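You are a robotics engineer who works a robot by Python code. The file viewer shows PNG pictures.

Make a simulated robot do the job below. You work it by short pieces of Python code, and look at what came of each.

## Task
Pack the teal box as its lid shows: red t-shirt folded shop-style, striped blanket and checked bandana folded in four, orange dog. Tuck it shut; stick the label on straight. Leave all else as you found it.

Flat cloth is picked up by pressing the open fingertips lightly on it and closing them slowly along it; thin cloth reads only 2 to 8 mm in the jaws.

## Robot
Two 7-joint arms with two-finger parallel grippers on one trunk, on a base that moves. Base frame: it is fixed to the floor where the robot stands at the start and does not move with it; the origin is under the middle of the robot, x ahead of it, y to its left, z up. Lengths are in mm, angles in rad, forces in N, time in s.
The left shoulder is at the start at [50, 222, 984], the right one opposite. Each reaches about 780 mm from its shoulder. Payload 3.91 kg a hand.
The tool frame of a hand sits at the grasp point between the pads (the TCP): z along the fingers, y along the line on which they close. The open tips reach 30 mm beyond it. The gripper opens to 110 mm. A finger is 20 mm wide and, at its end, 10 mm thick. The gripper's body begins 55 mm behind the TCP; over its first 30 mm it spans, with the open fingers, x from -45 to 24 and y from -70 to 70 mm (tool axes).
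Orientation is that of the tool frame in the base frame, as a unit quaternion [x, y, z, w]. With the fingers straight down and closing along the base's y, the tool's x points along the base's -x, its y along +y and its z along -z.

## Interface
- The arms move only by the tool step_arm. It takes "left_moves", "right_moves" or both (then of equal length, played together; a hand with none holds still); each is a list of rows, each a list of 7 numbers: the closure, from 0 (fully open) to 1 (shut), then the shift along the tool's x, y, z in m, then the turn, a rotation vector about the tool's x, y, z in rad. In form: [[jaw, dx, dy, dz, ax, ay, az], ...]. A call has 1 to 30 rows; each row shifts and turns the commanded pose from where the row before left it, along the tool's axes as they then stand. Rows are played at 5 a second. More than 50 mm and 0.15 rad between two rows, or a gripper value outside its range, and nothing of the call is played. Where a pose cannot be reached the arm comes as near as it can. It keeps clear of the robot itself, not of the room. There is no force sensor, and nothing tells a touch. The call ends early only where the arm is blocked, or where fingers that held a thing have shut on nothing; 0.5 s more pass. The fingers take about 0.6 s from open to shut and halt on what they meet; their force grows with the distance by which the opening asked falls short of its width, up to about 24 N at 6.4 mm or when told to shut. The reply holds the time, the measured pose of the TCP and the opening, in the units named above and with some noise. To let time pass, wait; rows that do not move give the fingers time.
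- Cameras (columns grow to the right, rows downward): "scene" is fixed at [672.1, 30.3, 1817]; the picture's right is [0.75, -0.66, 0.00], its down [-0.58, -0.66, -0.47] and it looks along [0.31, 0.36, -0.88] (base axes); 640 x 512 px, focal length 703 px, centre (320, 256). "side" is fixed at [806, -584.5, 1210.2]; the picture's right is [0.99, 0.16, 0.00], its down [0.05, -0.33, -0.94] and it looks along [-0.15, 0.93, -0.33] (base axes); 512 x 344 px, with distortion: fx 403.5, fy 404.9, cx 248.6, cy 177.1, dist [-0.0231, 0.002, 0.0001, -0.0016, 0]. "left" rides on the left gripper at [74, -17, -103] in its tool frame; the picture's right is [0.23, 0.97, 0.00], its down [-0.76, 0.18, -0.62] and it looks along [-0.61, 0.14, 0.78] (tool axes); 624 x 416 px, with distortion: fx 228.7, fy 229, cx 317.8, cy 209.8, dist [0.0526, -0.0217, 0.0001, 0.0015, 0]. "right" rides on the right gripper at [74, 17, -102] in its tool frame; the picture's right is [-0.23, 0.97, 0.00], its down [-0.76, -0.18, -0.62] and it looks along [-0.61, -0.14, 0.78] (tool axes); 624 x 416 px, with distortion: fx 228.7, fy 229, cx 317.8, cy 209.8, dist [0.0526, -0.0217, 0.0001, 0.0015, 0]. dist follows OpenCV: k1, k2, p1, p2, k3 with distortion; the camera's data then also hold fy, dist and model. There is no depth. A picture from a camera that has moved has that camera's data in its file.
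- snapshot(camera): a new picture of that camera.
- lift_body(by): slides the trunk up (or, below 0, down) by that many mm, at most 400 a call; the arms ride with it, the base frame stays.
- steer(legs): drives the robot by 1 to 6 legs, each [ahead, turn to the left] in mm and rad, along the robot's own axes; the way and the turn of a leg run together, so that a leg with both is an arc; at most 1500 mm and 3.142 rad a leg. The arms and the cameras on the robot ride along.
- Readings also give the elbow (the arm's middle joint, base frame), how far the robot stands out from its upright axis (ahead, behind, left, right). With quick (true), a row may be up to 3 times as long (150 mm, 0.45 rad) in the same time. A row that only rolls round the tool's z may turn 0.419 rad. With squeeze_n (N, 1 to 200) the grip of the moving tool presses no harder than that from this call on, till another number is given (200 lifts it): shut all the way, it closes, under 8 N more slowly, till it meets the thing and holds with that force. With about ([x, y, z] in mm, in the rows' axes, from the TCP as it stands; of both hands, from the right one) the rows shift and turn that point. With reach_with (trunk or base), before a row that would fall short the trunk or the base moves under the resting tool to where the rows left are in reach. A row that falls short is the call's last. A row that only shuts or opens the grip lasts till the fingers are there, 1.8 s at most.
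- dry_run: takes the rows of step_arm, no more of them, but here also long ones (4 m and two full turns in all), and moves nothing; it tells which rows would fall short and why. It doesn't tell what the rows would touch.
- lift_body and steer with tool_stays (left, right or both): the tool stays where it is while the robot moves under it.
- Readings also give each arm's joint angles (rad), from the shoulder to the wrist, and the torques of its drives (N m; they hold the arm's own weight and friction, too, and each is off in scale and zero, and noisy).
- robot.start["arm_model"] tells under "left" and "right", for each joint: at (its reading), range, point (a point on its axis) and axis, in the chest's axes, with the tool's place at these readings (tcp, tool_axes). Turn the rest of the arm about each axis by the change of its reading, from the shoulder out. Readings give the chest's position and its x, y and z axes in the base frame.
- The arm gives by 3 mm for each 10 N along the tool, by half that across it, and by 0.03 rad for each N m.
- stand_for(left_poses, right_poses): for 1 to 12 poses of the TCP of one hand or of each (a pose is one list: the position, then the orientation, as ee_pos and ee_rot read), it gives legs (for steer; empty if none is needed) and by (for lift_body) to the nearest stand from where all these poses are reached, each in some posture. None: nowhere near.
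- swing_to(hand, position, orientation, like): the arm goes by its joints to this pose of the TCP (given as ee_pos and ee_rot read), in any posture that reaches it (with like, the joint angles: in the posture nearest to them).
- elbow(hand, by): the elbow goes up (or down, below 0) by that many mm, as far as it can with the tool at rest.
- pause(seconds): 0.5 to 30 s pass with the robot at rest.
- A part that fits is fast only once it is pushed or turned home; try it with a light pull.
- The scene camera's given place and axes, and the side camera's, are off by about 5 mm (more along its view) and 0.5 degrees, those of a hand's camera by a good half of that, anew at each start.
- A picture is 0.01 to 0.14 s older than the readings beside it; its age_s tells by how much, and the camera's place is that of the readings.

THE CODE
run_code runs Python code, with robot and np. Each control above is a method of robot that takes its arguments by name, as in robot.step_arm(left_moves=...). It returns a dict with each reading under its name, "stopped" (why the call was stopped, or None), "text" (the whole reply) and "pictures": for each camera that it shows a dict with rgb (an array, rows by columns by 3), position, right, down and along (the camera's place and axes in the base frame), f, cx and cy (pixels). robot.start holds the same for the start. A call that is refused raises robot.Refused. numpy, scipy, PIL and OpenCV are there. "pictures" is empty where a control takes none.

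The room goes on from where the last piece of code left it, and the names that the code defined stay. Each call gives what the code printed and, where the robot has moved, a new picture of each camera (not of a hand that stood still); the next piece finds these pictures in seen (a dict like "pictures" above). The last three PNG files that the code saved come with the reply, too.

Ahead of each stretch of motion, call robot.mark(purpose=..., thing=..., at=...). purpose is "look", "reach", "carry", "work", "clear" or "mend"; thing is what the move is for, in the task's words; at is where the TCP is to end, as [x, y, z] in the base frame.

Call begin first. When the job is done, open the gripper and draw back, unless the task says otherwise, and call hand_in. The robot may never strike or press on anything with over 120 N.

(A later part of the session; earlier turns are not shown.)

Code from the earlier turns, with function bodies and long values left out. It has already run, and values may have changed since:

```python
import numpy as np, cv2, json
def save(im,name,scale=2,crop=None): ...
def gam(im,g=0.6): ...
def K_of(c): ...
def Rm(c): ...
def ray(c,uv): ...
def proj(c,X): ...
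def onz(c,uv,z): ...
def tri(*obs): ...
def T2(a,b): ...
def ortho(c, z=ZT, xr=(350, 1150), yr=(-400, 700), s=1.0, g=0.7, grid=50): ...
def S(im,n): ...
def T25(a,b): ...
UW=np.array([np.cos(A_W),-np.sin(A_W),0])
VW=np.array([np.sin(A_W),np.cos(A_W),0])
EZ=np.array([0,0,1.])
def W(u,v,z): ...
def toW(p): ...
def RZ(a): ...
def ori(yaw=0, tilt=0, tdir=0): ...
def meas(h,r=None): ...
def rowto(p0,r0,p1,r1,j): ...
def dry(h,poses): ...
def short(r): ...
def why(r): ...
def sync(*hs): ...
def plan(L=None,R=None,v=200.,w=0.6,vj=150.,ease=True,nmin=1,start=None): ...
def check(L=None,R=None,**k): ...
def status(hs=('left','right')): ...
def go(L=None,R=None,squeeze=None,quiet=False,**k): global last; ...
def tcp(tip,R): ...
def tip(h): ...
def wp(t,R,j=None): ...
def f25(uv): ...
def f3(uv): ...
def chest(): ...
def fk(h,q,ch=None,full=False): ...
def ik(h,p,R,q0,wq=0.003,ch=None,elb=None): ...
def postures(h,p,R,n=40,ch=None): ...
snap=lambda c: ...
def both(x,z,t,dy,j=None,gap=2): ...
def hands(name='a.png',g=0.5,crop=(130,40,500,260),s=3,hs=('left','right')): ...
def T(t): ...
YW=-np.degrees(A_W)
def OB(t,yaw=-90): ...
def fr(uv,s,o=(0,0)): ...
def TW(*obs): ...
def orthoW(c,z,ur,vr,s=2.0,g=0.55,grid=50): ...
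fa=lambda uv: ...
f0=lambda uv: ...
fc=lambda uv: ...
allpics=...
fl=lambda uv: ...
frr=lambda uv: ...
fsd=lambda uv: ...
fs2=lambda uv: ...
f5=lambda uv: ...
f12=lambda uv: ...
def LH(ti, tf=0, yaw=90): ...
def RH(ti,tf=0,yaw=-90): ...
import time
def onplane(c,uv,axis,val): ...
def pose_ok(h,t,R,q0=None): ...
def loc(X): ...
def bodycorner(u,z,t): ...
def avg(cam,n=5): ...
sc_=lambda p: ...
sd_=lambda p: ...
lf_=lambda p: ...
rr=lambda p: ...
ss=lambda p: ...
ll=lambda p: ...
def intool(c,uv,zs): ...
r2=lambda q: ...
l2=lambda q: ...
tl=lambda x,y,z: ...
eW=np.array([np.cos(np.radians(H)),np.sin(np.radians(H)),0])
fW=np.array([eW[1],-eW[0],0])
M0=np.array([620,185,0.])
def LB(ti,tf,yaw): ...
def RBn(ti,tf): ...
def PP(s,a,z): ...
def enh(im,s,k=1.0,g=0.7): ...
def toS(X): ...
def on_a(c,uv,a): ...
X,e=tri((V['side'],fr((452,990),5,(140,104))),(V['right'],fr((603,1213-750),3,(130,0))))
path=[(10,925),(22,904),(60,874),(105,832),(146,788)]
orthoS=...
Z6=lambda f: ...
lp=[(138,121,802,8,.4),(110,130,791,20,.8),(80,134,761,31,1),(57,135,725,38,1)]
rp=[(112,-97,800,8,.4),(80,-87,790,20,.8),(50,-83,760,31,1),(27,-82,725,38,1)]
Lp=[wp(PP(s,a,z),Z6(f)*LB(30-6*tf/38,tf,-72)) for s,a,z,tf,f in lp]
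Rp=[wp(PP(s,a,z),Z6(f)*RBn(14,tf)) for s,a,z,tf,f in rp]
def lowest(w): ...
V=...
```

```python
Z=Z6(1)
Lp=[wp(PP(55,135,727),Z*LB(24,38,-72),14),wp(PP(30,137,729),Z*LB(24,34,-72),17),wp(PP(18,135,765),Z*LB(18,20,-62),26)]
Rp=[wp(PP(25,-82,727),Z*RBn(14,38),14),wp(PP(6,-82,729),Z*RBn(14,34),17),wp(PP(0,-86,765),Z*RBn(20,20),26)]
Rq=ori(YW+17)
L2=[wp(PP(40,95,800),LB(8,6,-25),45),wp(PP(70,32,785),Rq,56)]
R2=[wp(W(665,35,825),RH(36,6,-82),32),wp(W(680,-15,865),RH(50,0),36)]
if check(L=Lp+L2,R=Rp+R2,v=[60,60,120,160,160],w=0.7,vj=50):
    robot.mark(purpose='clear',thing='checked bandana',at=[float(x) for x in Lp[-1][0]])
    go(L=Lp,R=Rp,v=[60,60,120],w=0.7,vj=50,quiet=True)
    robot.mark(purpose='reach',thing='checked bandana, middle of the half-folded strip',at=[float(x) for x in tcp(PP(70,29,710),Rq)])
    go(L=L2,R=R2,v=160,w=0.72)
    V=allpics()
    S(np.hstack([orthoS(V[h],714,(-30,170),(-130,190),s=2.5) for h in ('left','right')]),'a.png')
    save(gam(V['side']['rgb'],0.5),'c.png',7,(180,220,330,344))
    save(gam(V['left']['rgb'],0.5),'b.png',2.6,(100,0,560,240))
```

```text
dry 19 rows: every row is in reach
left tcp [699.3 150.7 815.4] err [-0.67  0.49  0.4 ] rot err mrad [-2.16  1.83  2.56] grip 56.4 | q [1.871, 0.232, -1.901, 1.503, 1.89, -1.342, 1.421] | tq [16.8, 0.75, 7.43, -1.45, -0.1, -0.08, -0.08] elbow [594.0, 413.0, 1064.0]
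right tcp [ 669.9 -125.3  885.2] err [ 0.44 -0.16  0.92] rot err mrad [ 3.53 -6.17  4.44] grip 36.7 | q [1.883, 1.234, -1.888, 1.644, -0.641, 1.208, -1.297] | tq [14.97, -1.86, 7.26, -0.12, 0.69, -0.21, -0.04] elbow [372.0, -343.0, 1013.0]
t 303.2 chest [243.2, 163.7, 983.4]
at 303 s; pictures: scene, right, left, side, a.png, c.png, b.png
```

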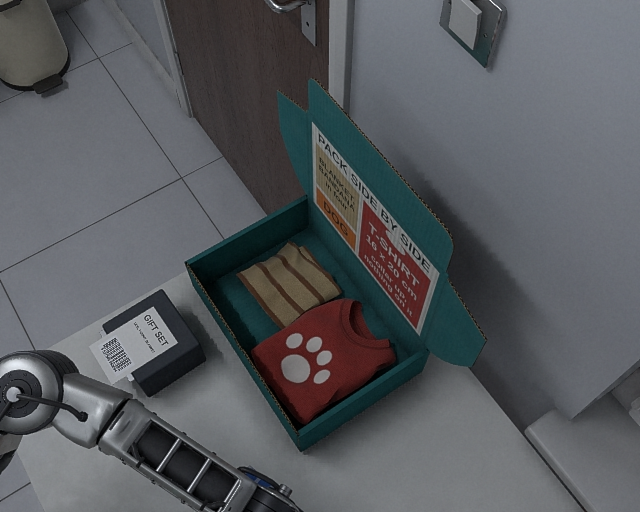

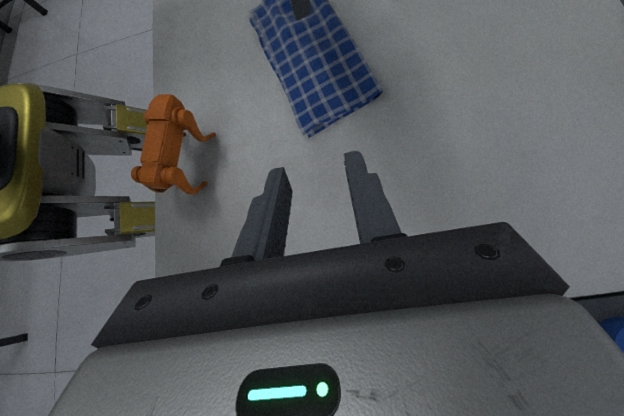

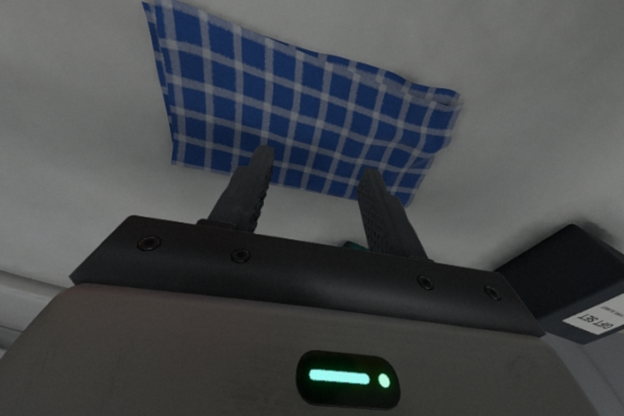

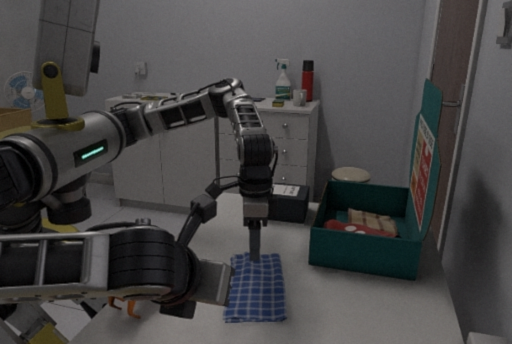

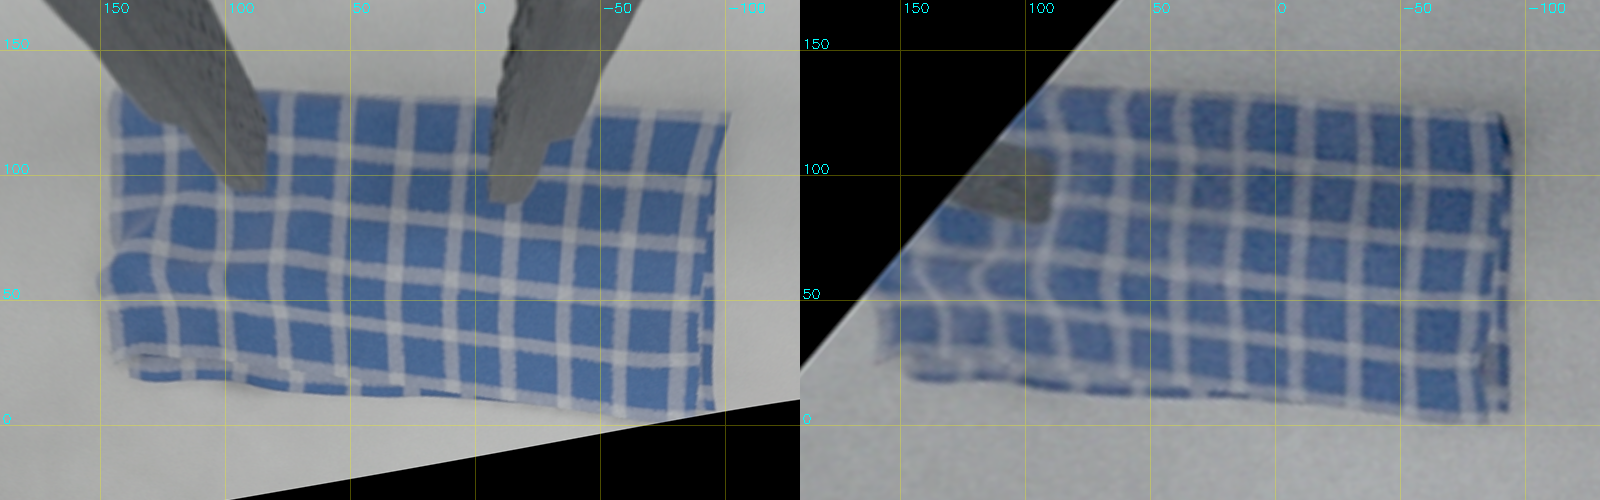

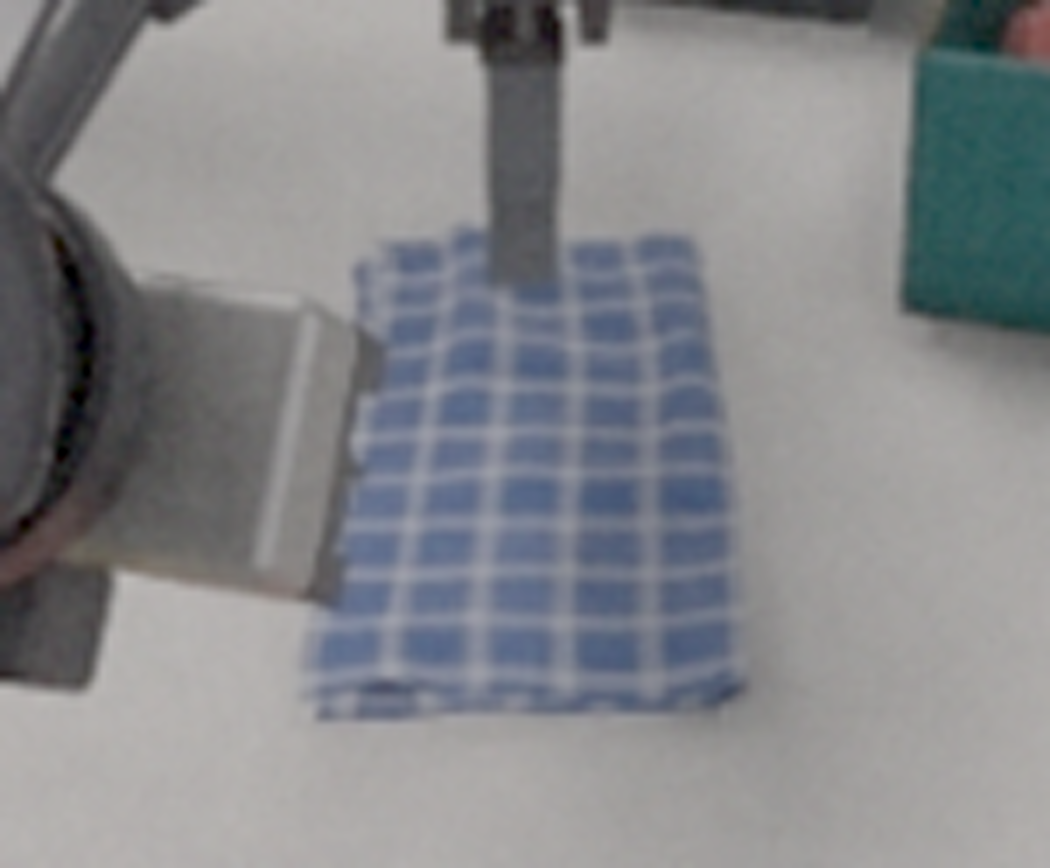

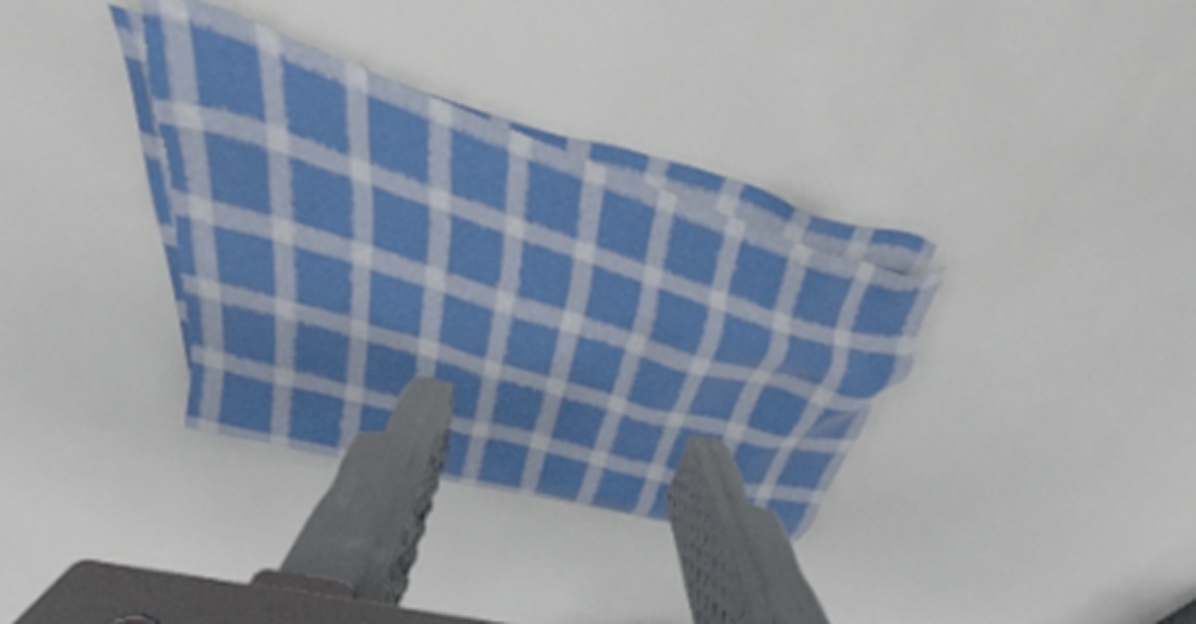

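```python
go(L=[wp(PP(70,25,730),Rq,64),wp(PP(70,25,709.3),Rq,64)],v=[130,45])
robot.mark(purpose='work',thing='checked bandana: pinch the middle and lift to fold it in four',at=[float(x) for x in tcp(PP(70,25,835),Rq)])
go(L=[(None,None,0)],vj=32)
V=allpics()
S(np.hstack([orthoS(V[h],714,(-30,170),(-130,190),s=2.5) for h in ('left','right')]),'a.png')
save(gam(V['side']['rgb'],0.5),'c.png',7,(180,220,330,344))
```

```text
left tcp [701.2 143.3 741.4] err [-0.3  -0.08  2.1 ] rot err mrad [-2.16  1.83  0.57] grip 64.5 | q [1.742, 0.18, -1.983, 1.459, 1.796, -1.216, 1.44] | tq [14.55, -0.25, 6.09, -1.6, -0.12, -0.1, -0.08] elbow [603.0, 397.0, 1027.0]
t 304.5 chest [243.0, 163.7, 984.4]
left tcp [701.4 143.  742. ] err [-0.1  -0.38  2.7 ] rot err mrad [ 2.16 -1.83  0.57] grip 8.6 | q [1.742, 0.178, -1.981, 1.457, 1.792, -1.222, 1.442] | tq [13.97, 0.31, 5.56, -1.22, -0.1, -0.14, -0.04] elbow [603.0, 397.0, 1027.0]
t 318.3 chest [243.0, 163.7, 984.3]
at 318 s; pictures: scene, left, side, a.png, c.png
```

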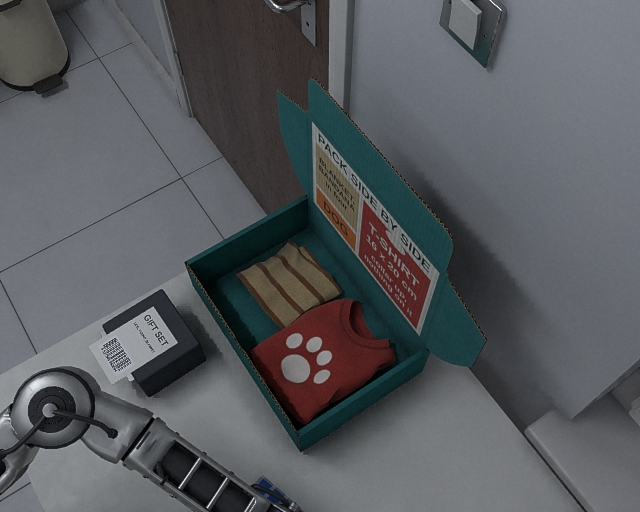

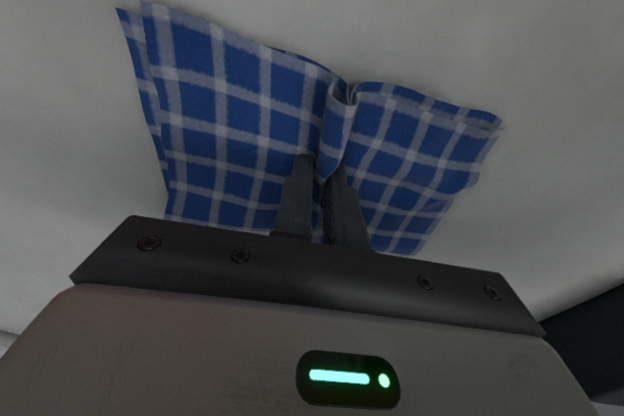

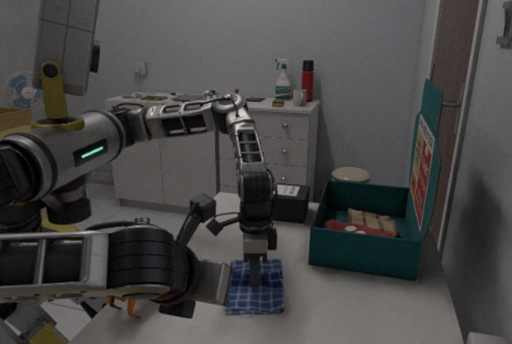

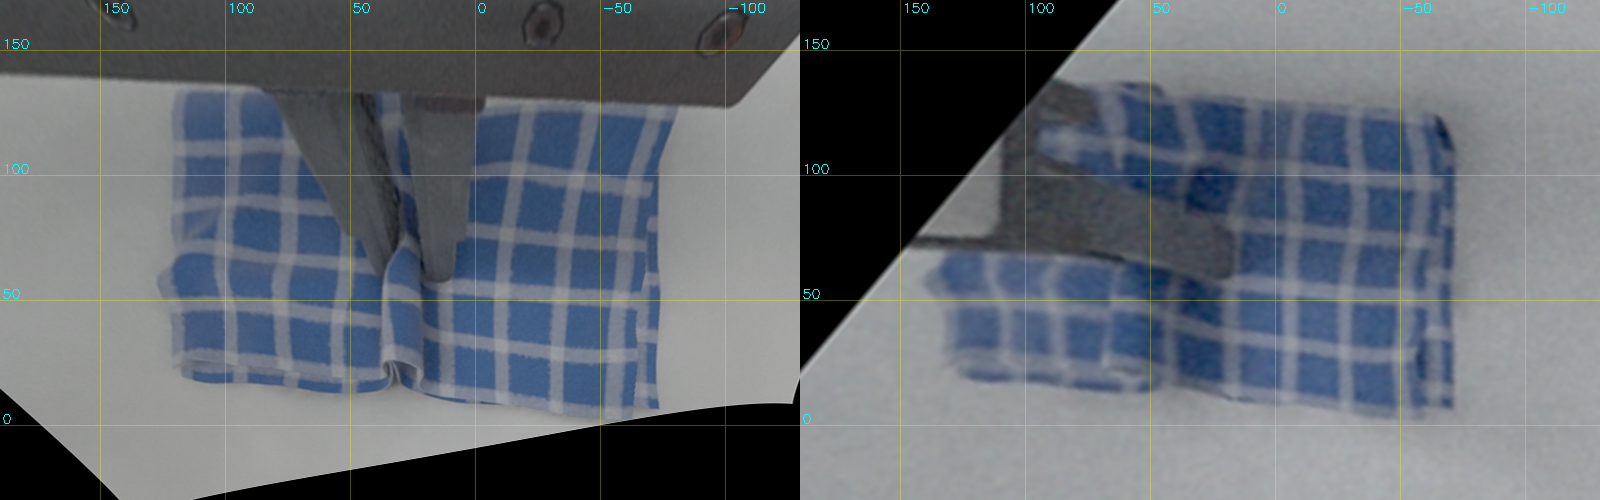

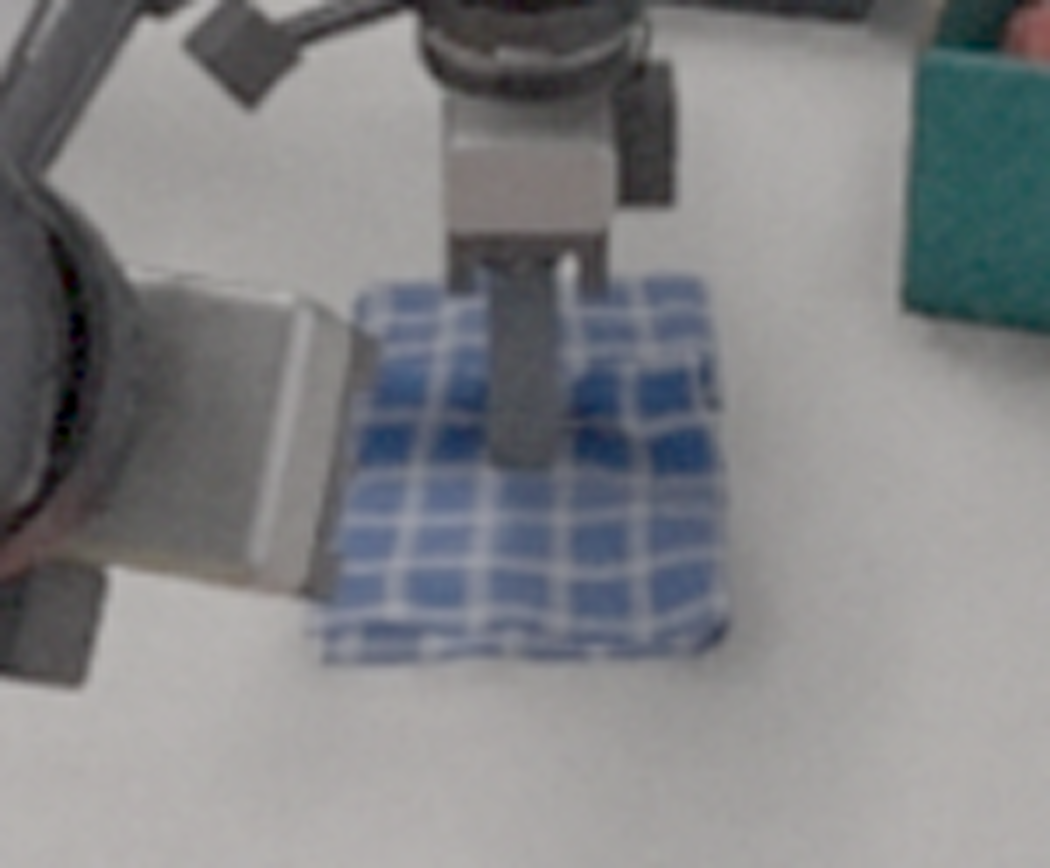

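```python
robot.mark(purpose='carry',thing='checked bandana, folded in four, onto the blanket',at=[float(x) for x in tcp(W(897,594,750),OB(25))])
La=[wp(PP(70,25,722),Rq),wp(PP(70,25,775),Rq),wp(PP(70,28,835),Rq),wp(W(695,270,895),ori(YW))]
Lb=[wp(W(780,410,935),ori(YW-50,18,YW+10)),wp(W(890,560,930),OB(42,-85)),wp(W(952,592,895),OB(50)),wp(W(974,594,853),OB(52))]
vv=[40,80,100,140,220,220,150,100]
if check(L=La+Lb,v=vv,w=0.7):
    go(L=La+Lb,v=vv,w=0.7)
    time.sleep(0.5)
    V=allpics()
    save(gam(V['left']['rgb'],0.5),'a.png',3,(120,0,520,260))
    save(gam(V['scene']['rgb'],0.5),'b.png',5,(170,150,400,380))
    save(gam(V['side']['rgb'],0.5),'c.png',7,(290,130,450,270))
```

```text
dry 29 rows: every row is in reach
left tcp [1018.1  467.4  870.9] err [-0.78  0.59 -0.57] rot err mrad [2.81 4.17 1.14] grip 2.7 | q [1.588, 0.545, -1.602, 0.597, 1.606, -0.667, -1.581] | tq [20.34, 0.07, 4.74, 0.09, -0.12, 0.36, -0.03] elbow [582.0, 501.0, 988.0]
t 324.5 chest [243.3, 163.6, 983.8]
at 325 s; pictures: scene, left, side, a.png, b.png, c.png
```

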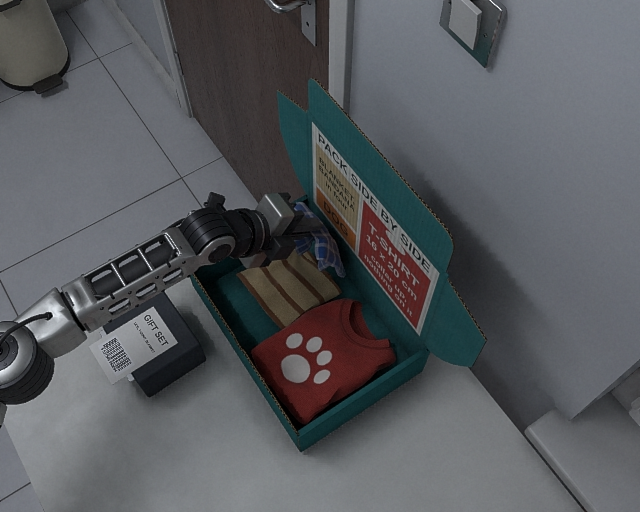

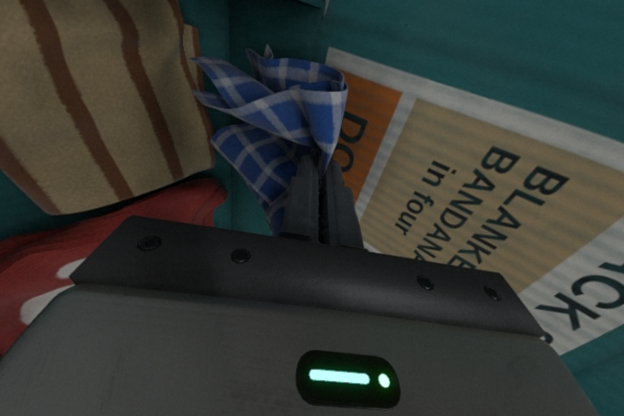

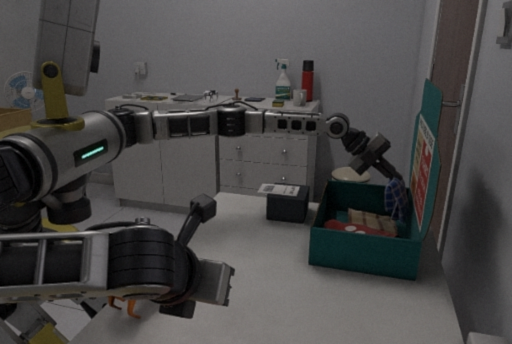

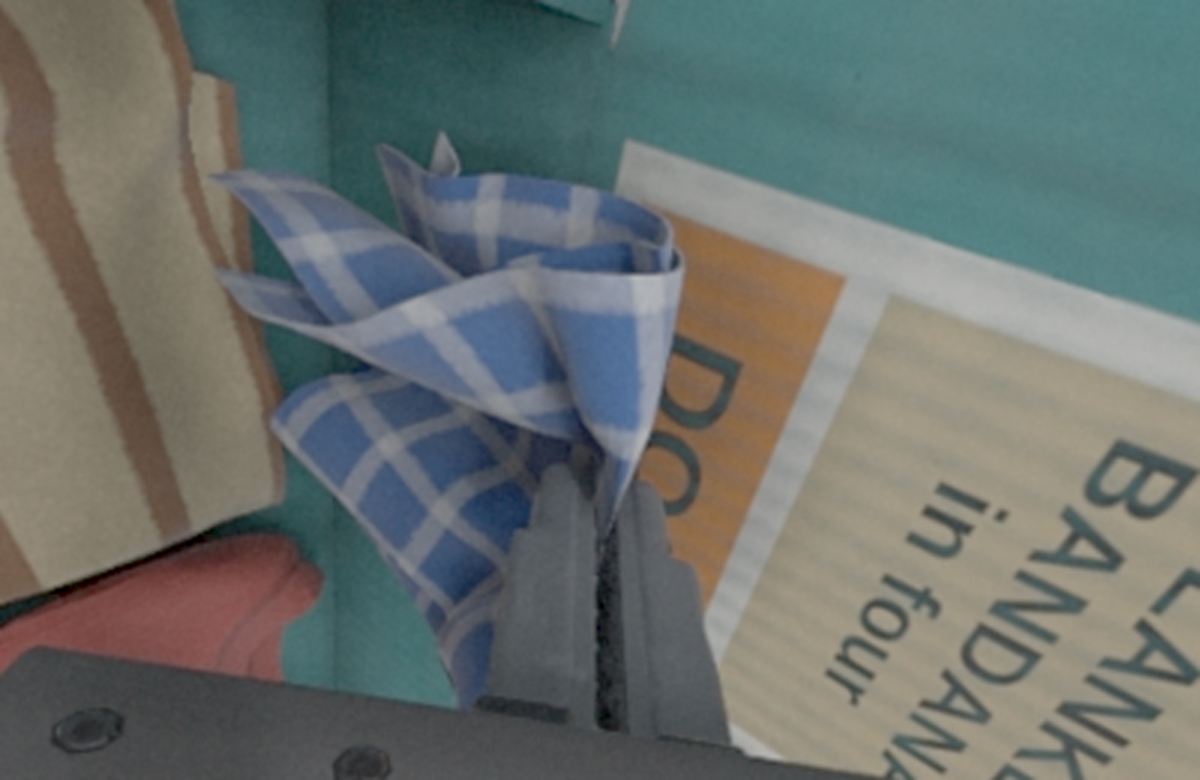

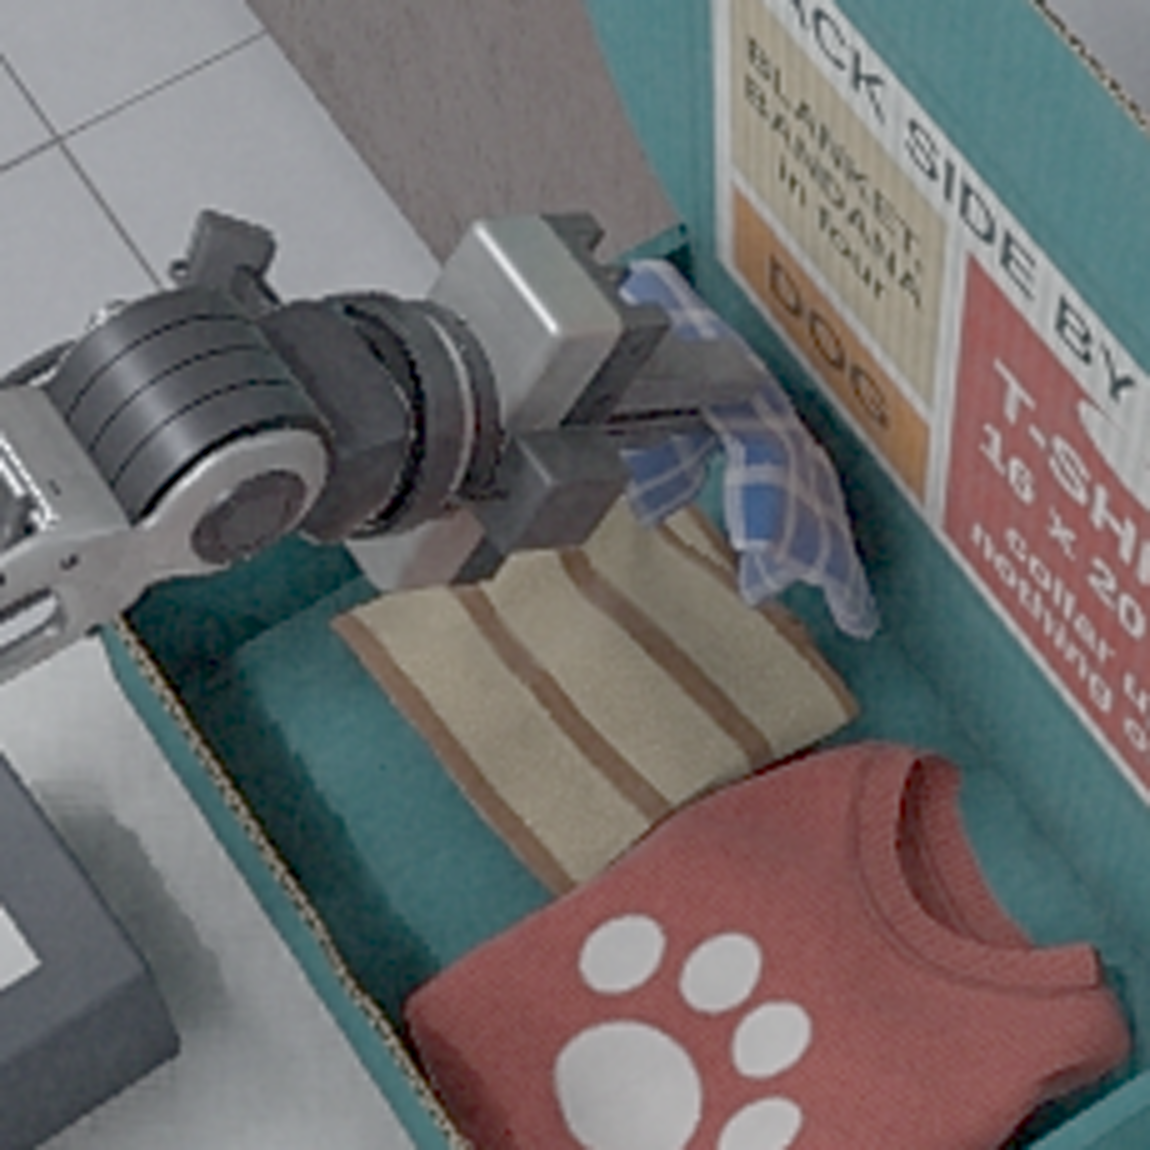

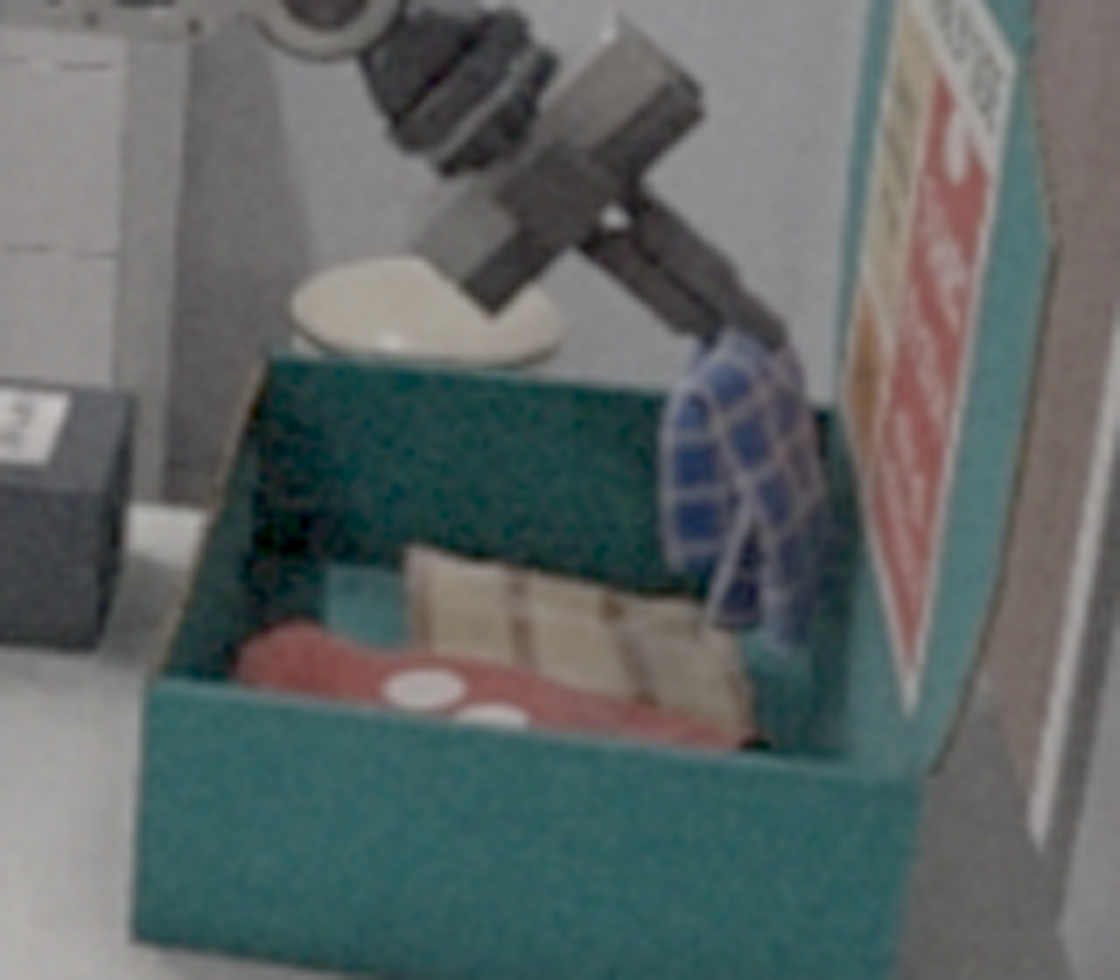

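```python
print(TW((V['left'],fr((275,420),3,(120,0))),(V['scene'],fr((750,603),5,(170,150))),(V['side'],fr((710,630),7,(290,130)))))
print(TW((V['left'],fr((218,272),3,(120,0))),(V['scene'],fr((640,527),5,(170,150))),(V['side'],fr((678,572),7,(290,130)))))
print(TW((V['left'],fr((212,178),3,(120,0))),(V['scene'],fr((622,455),5,(170,150)))))
path=[(988,838,56),(988,818,56),(955,811,47),(920,795,36),(893,774,27),(881,759,22)]
print([bodycorner(*p) for p in path])
Lp=[wp(W(u,595,z),OB(t)) for u,z,t in path]
if check(L=Lp,v=70,w=0.5):
    go(L=Lp,v=70,w=0.5)
    V=allpics()
    save(gam(V['left']['rgb'],0.5),'a.png',4,(220,0,520,260))
    save(gam(V['scene']['rgb'],0.5),'b.png',7,(210,200,370,350))
    save(gam(V['side']['rgb'],0.5),'c.png',9,(310,160,430,250))
```

```text
(array([963.75, 573.34, 746.1 ]), [2.0, 4.2, 6.1])
(array([949.38, 614.94, 751.3 ]), [1.6, 2.5, 3.7])
(array([953.1 , 635.99, 761.1 ]), [6.2, 6.2])
[(878, 827, 878), (878, 807, 878), (845, 818, 845), (813, 823, 813), (792, 818, 792), (784, 812, 784)]
dry 12 rows: every row is in reach
left tcp [938.1 478.5 786.2] err [-0.98  0.33 -0.62] rot err mrad [0.43 0.27 0.73] grip 2.7 | q [1.571, 0.559, -1.698, 0.625, 1.674, -1.114, -1.571] | tq [19.57, -0.52, 4.9, -1.09, -0.04, -0.03, -0.11] elbow [580.0, 505.0, 982.0]
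t 327.6 chest [243.3, 163.7, 984.0]
at 328 s; pictures: scene, left, side, a.png, b.png, c.png
```

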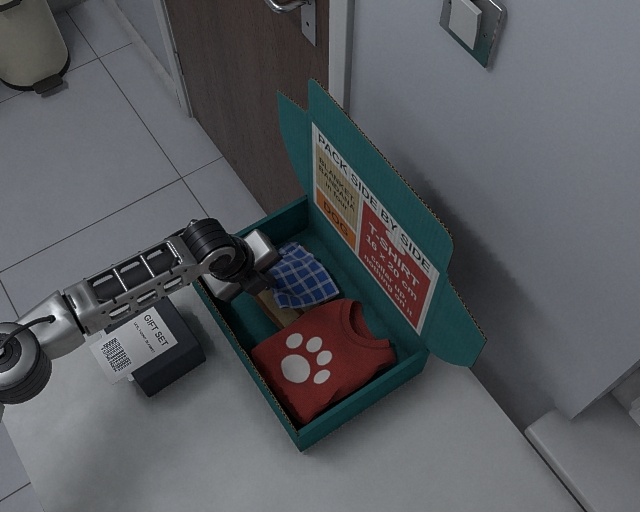

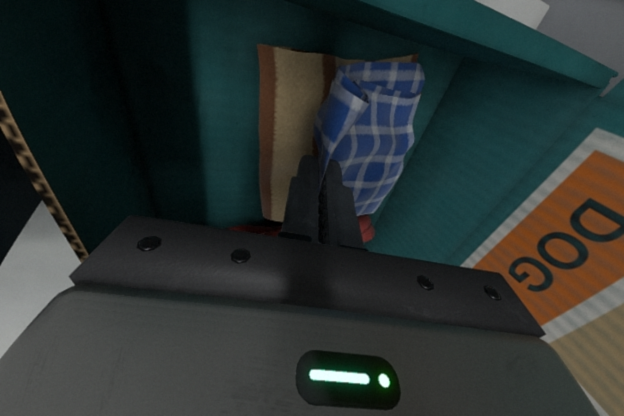

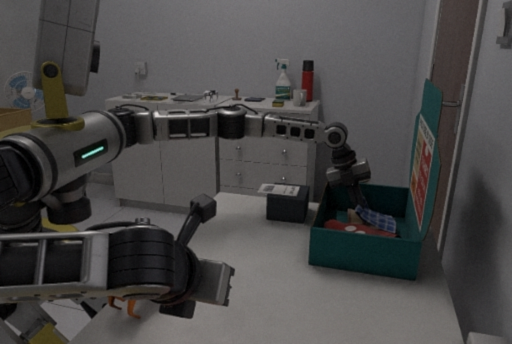

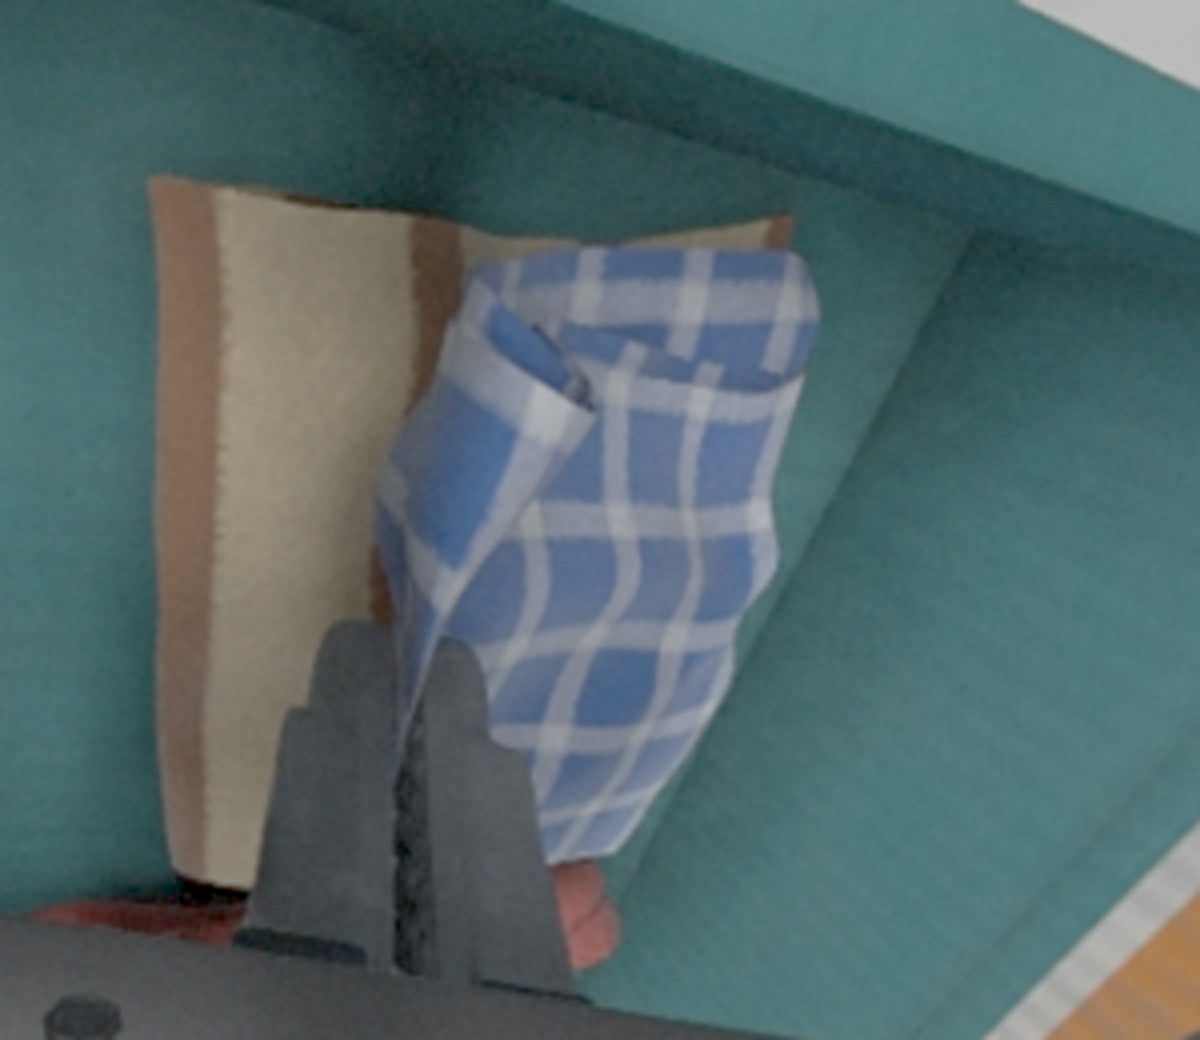

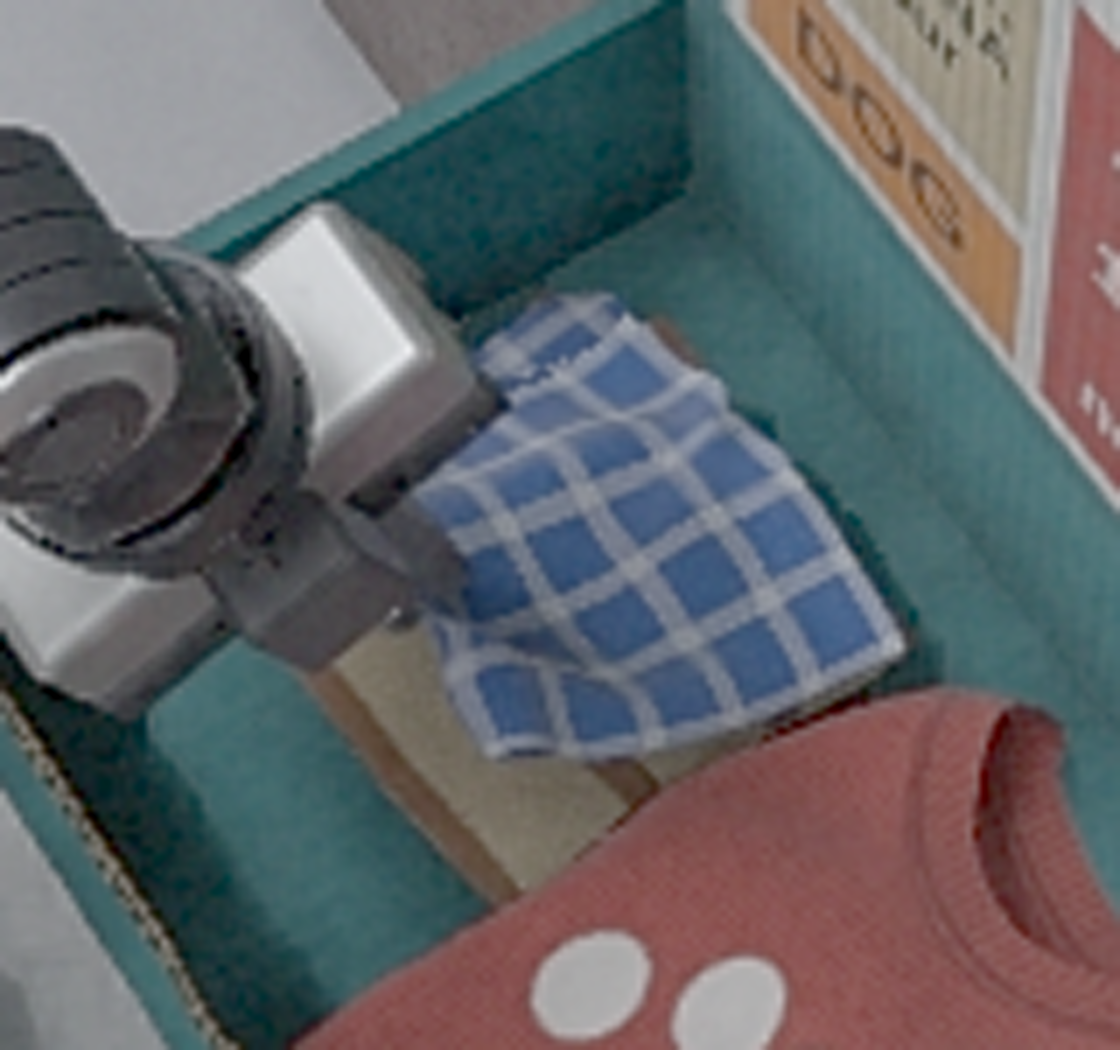

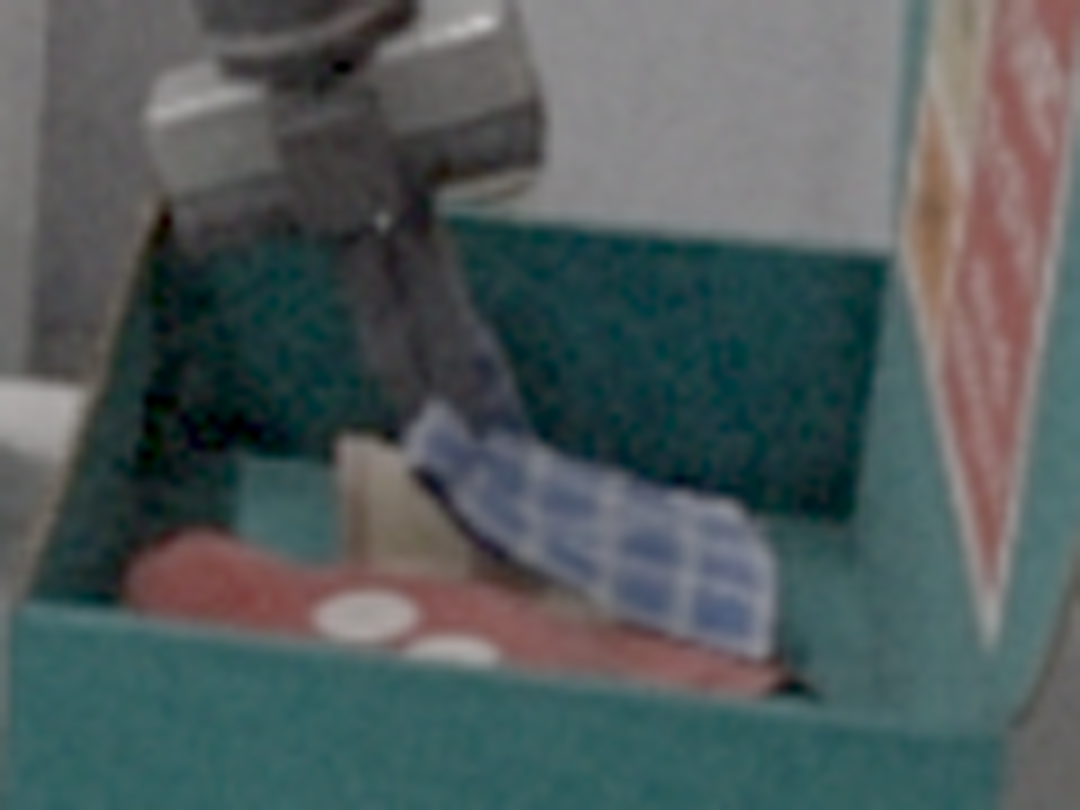

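```python
Rr1=ori(-90+YW+18,24,YW+18)
w1=wp(W(862,592,768),Rr1)
print(lowest(w1))
if check(L=[w1],v=45,w=0.4):
    go(L=[w1],v=45,w=0.4)
    V=allpics()
    save(gam(V['left']['rgb'],0.5),'a.png',4,(220,0,520,260))
    save(gam(V['scene']['rgb'],0.5),'b.png',7,(210,200,370,350))
    save(gam(V['side']['rgb'],0.5),'c.png',9,(310,160,430,250))
```

```text
(array([782., 519., 817.]), array([745., 651., 891.]))
dry 6 rows: every row is in reach
left tcp [917.9 475.2 794.8] err [-1.1   1.26 -0.61] rot err mrad [-0.54 -0.48  1.53] grip 2.7 | q [1.662, 0.663, -1.84, 0.942, 1.527, -1.084, -0.988] | tq [18.56, -0.08, 6.71, -1.33, -0.12, 0.09, -0.09] elbow [565.0, 533.0, 1002.0]
t 329.3 chest [243.2, 163.8, 984.9]
at 329 s; pictures: scene, left, side, a.png, b.png, c.png
```

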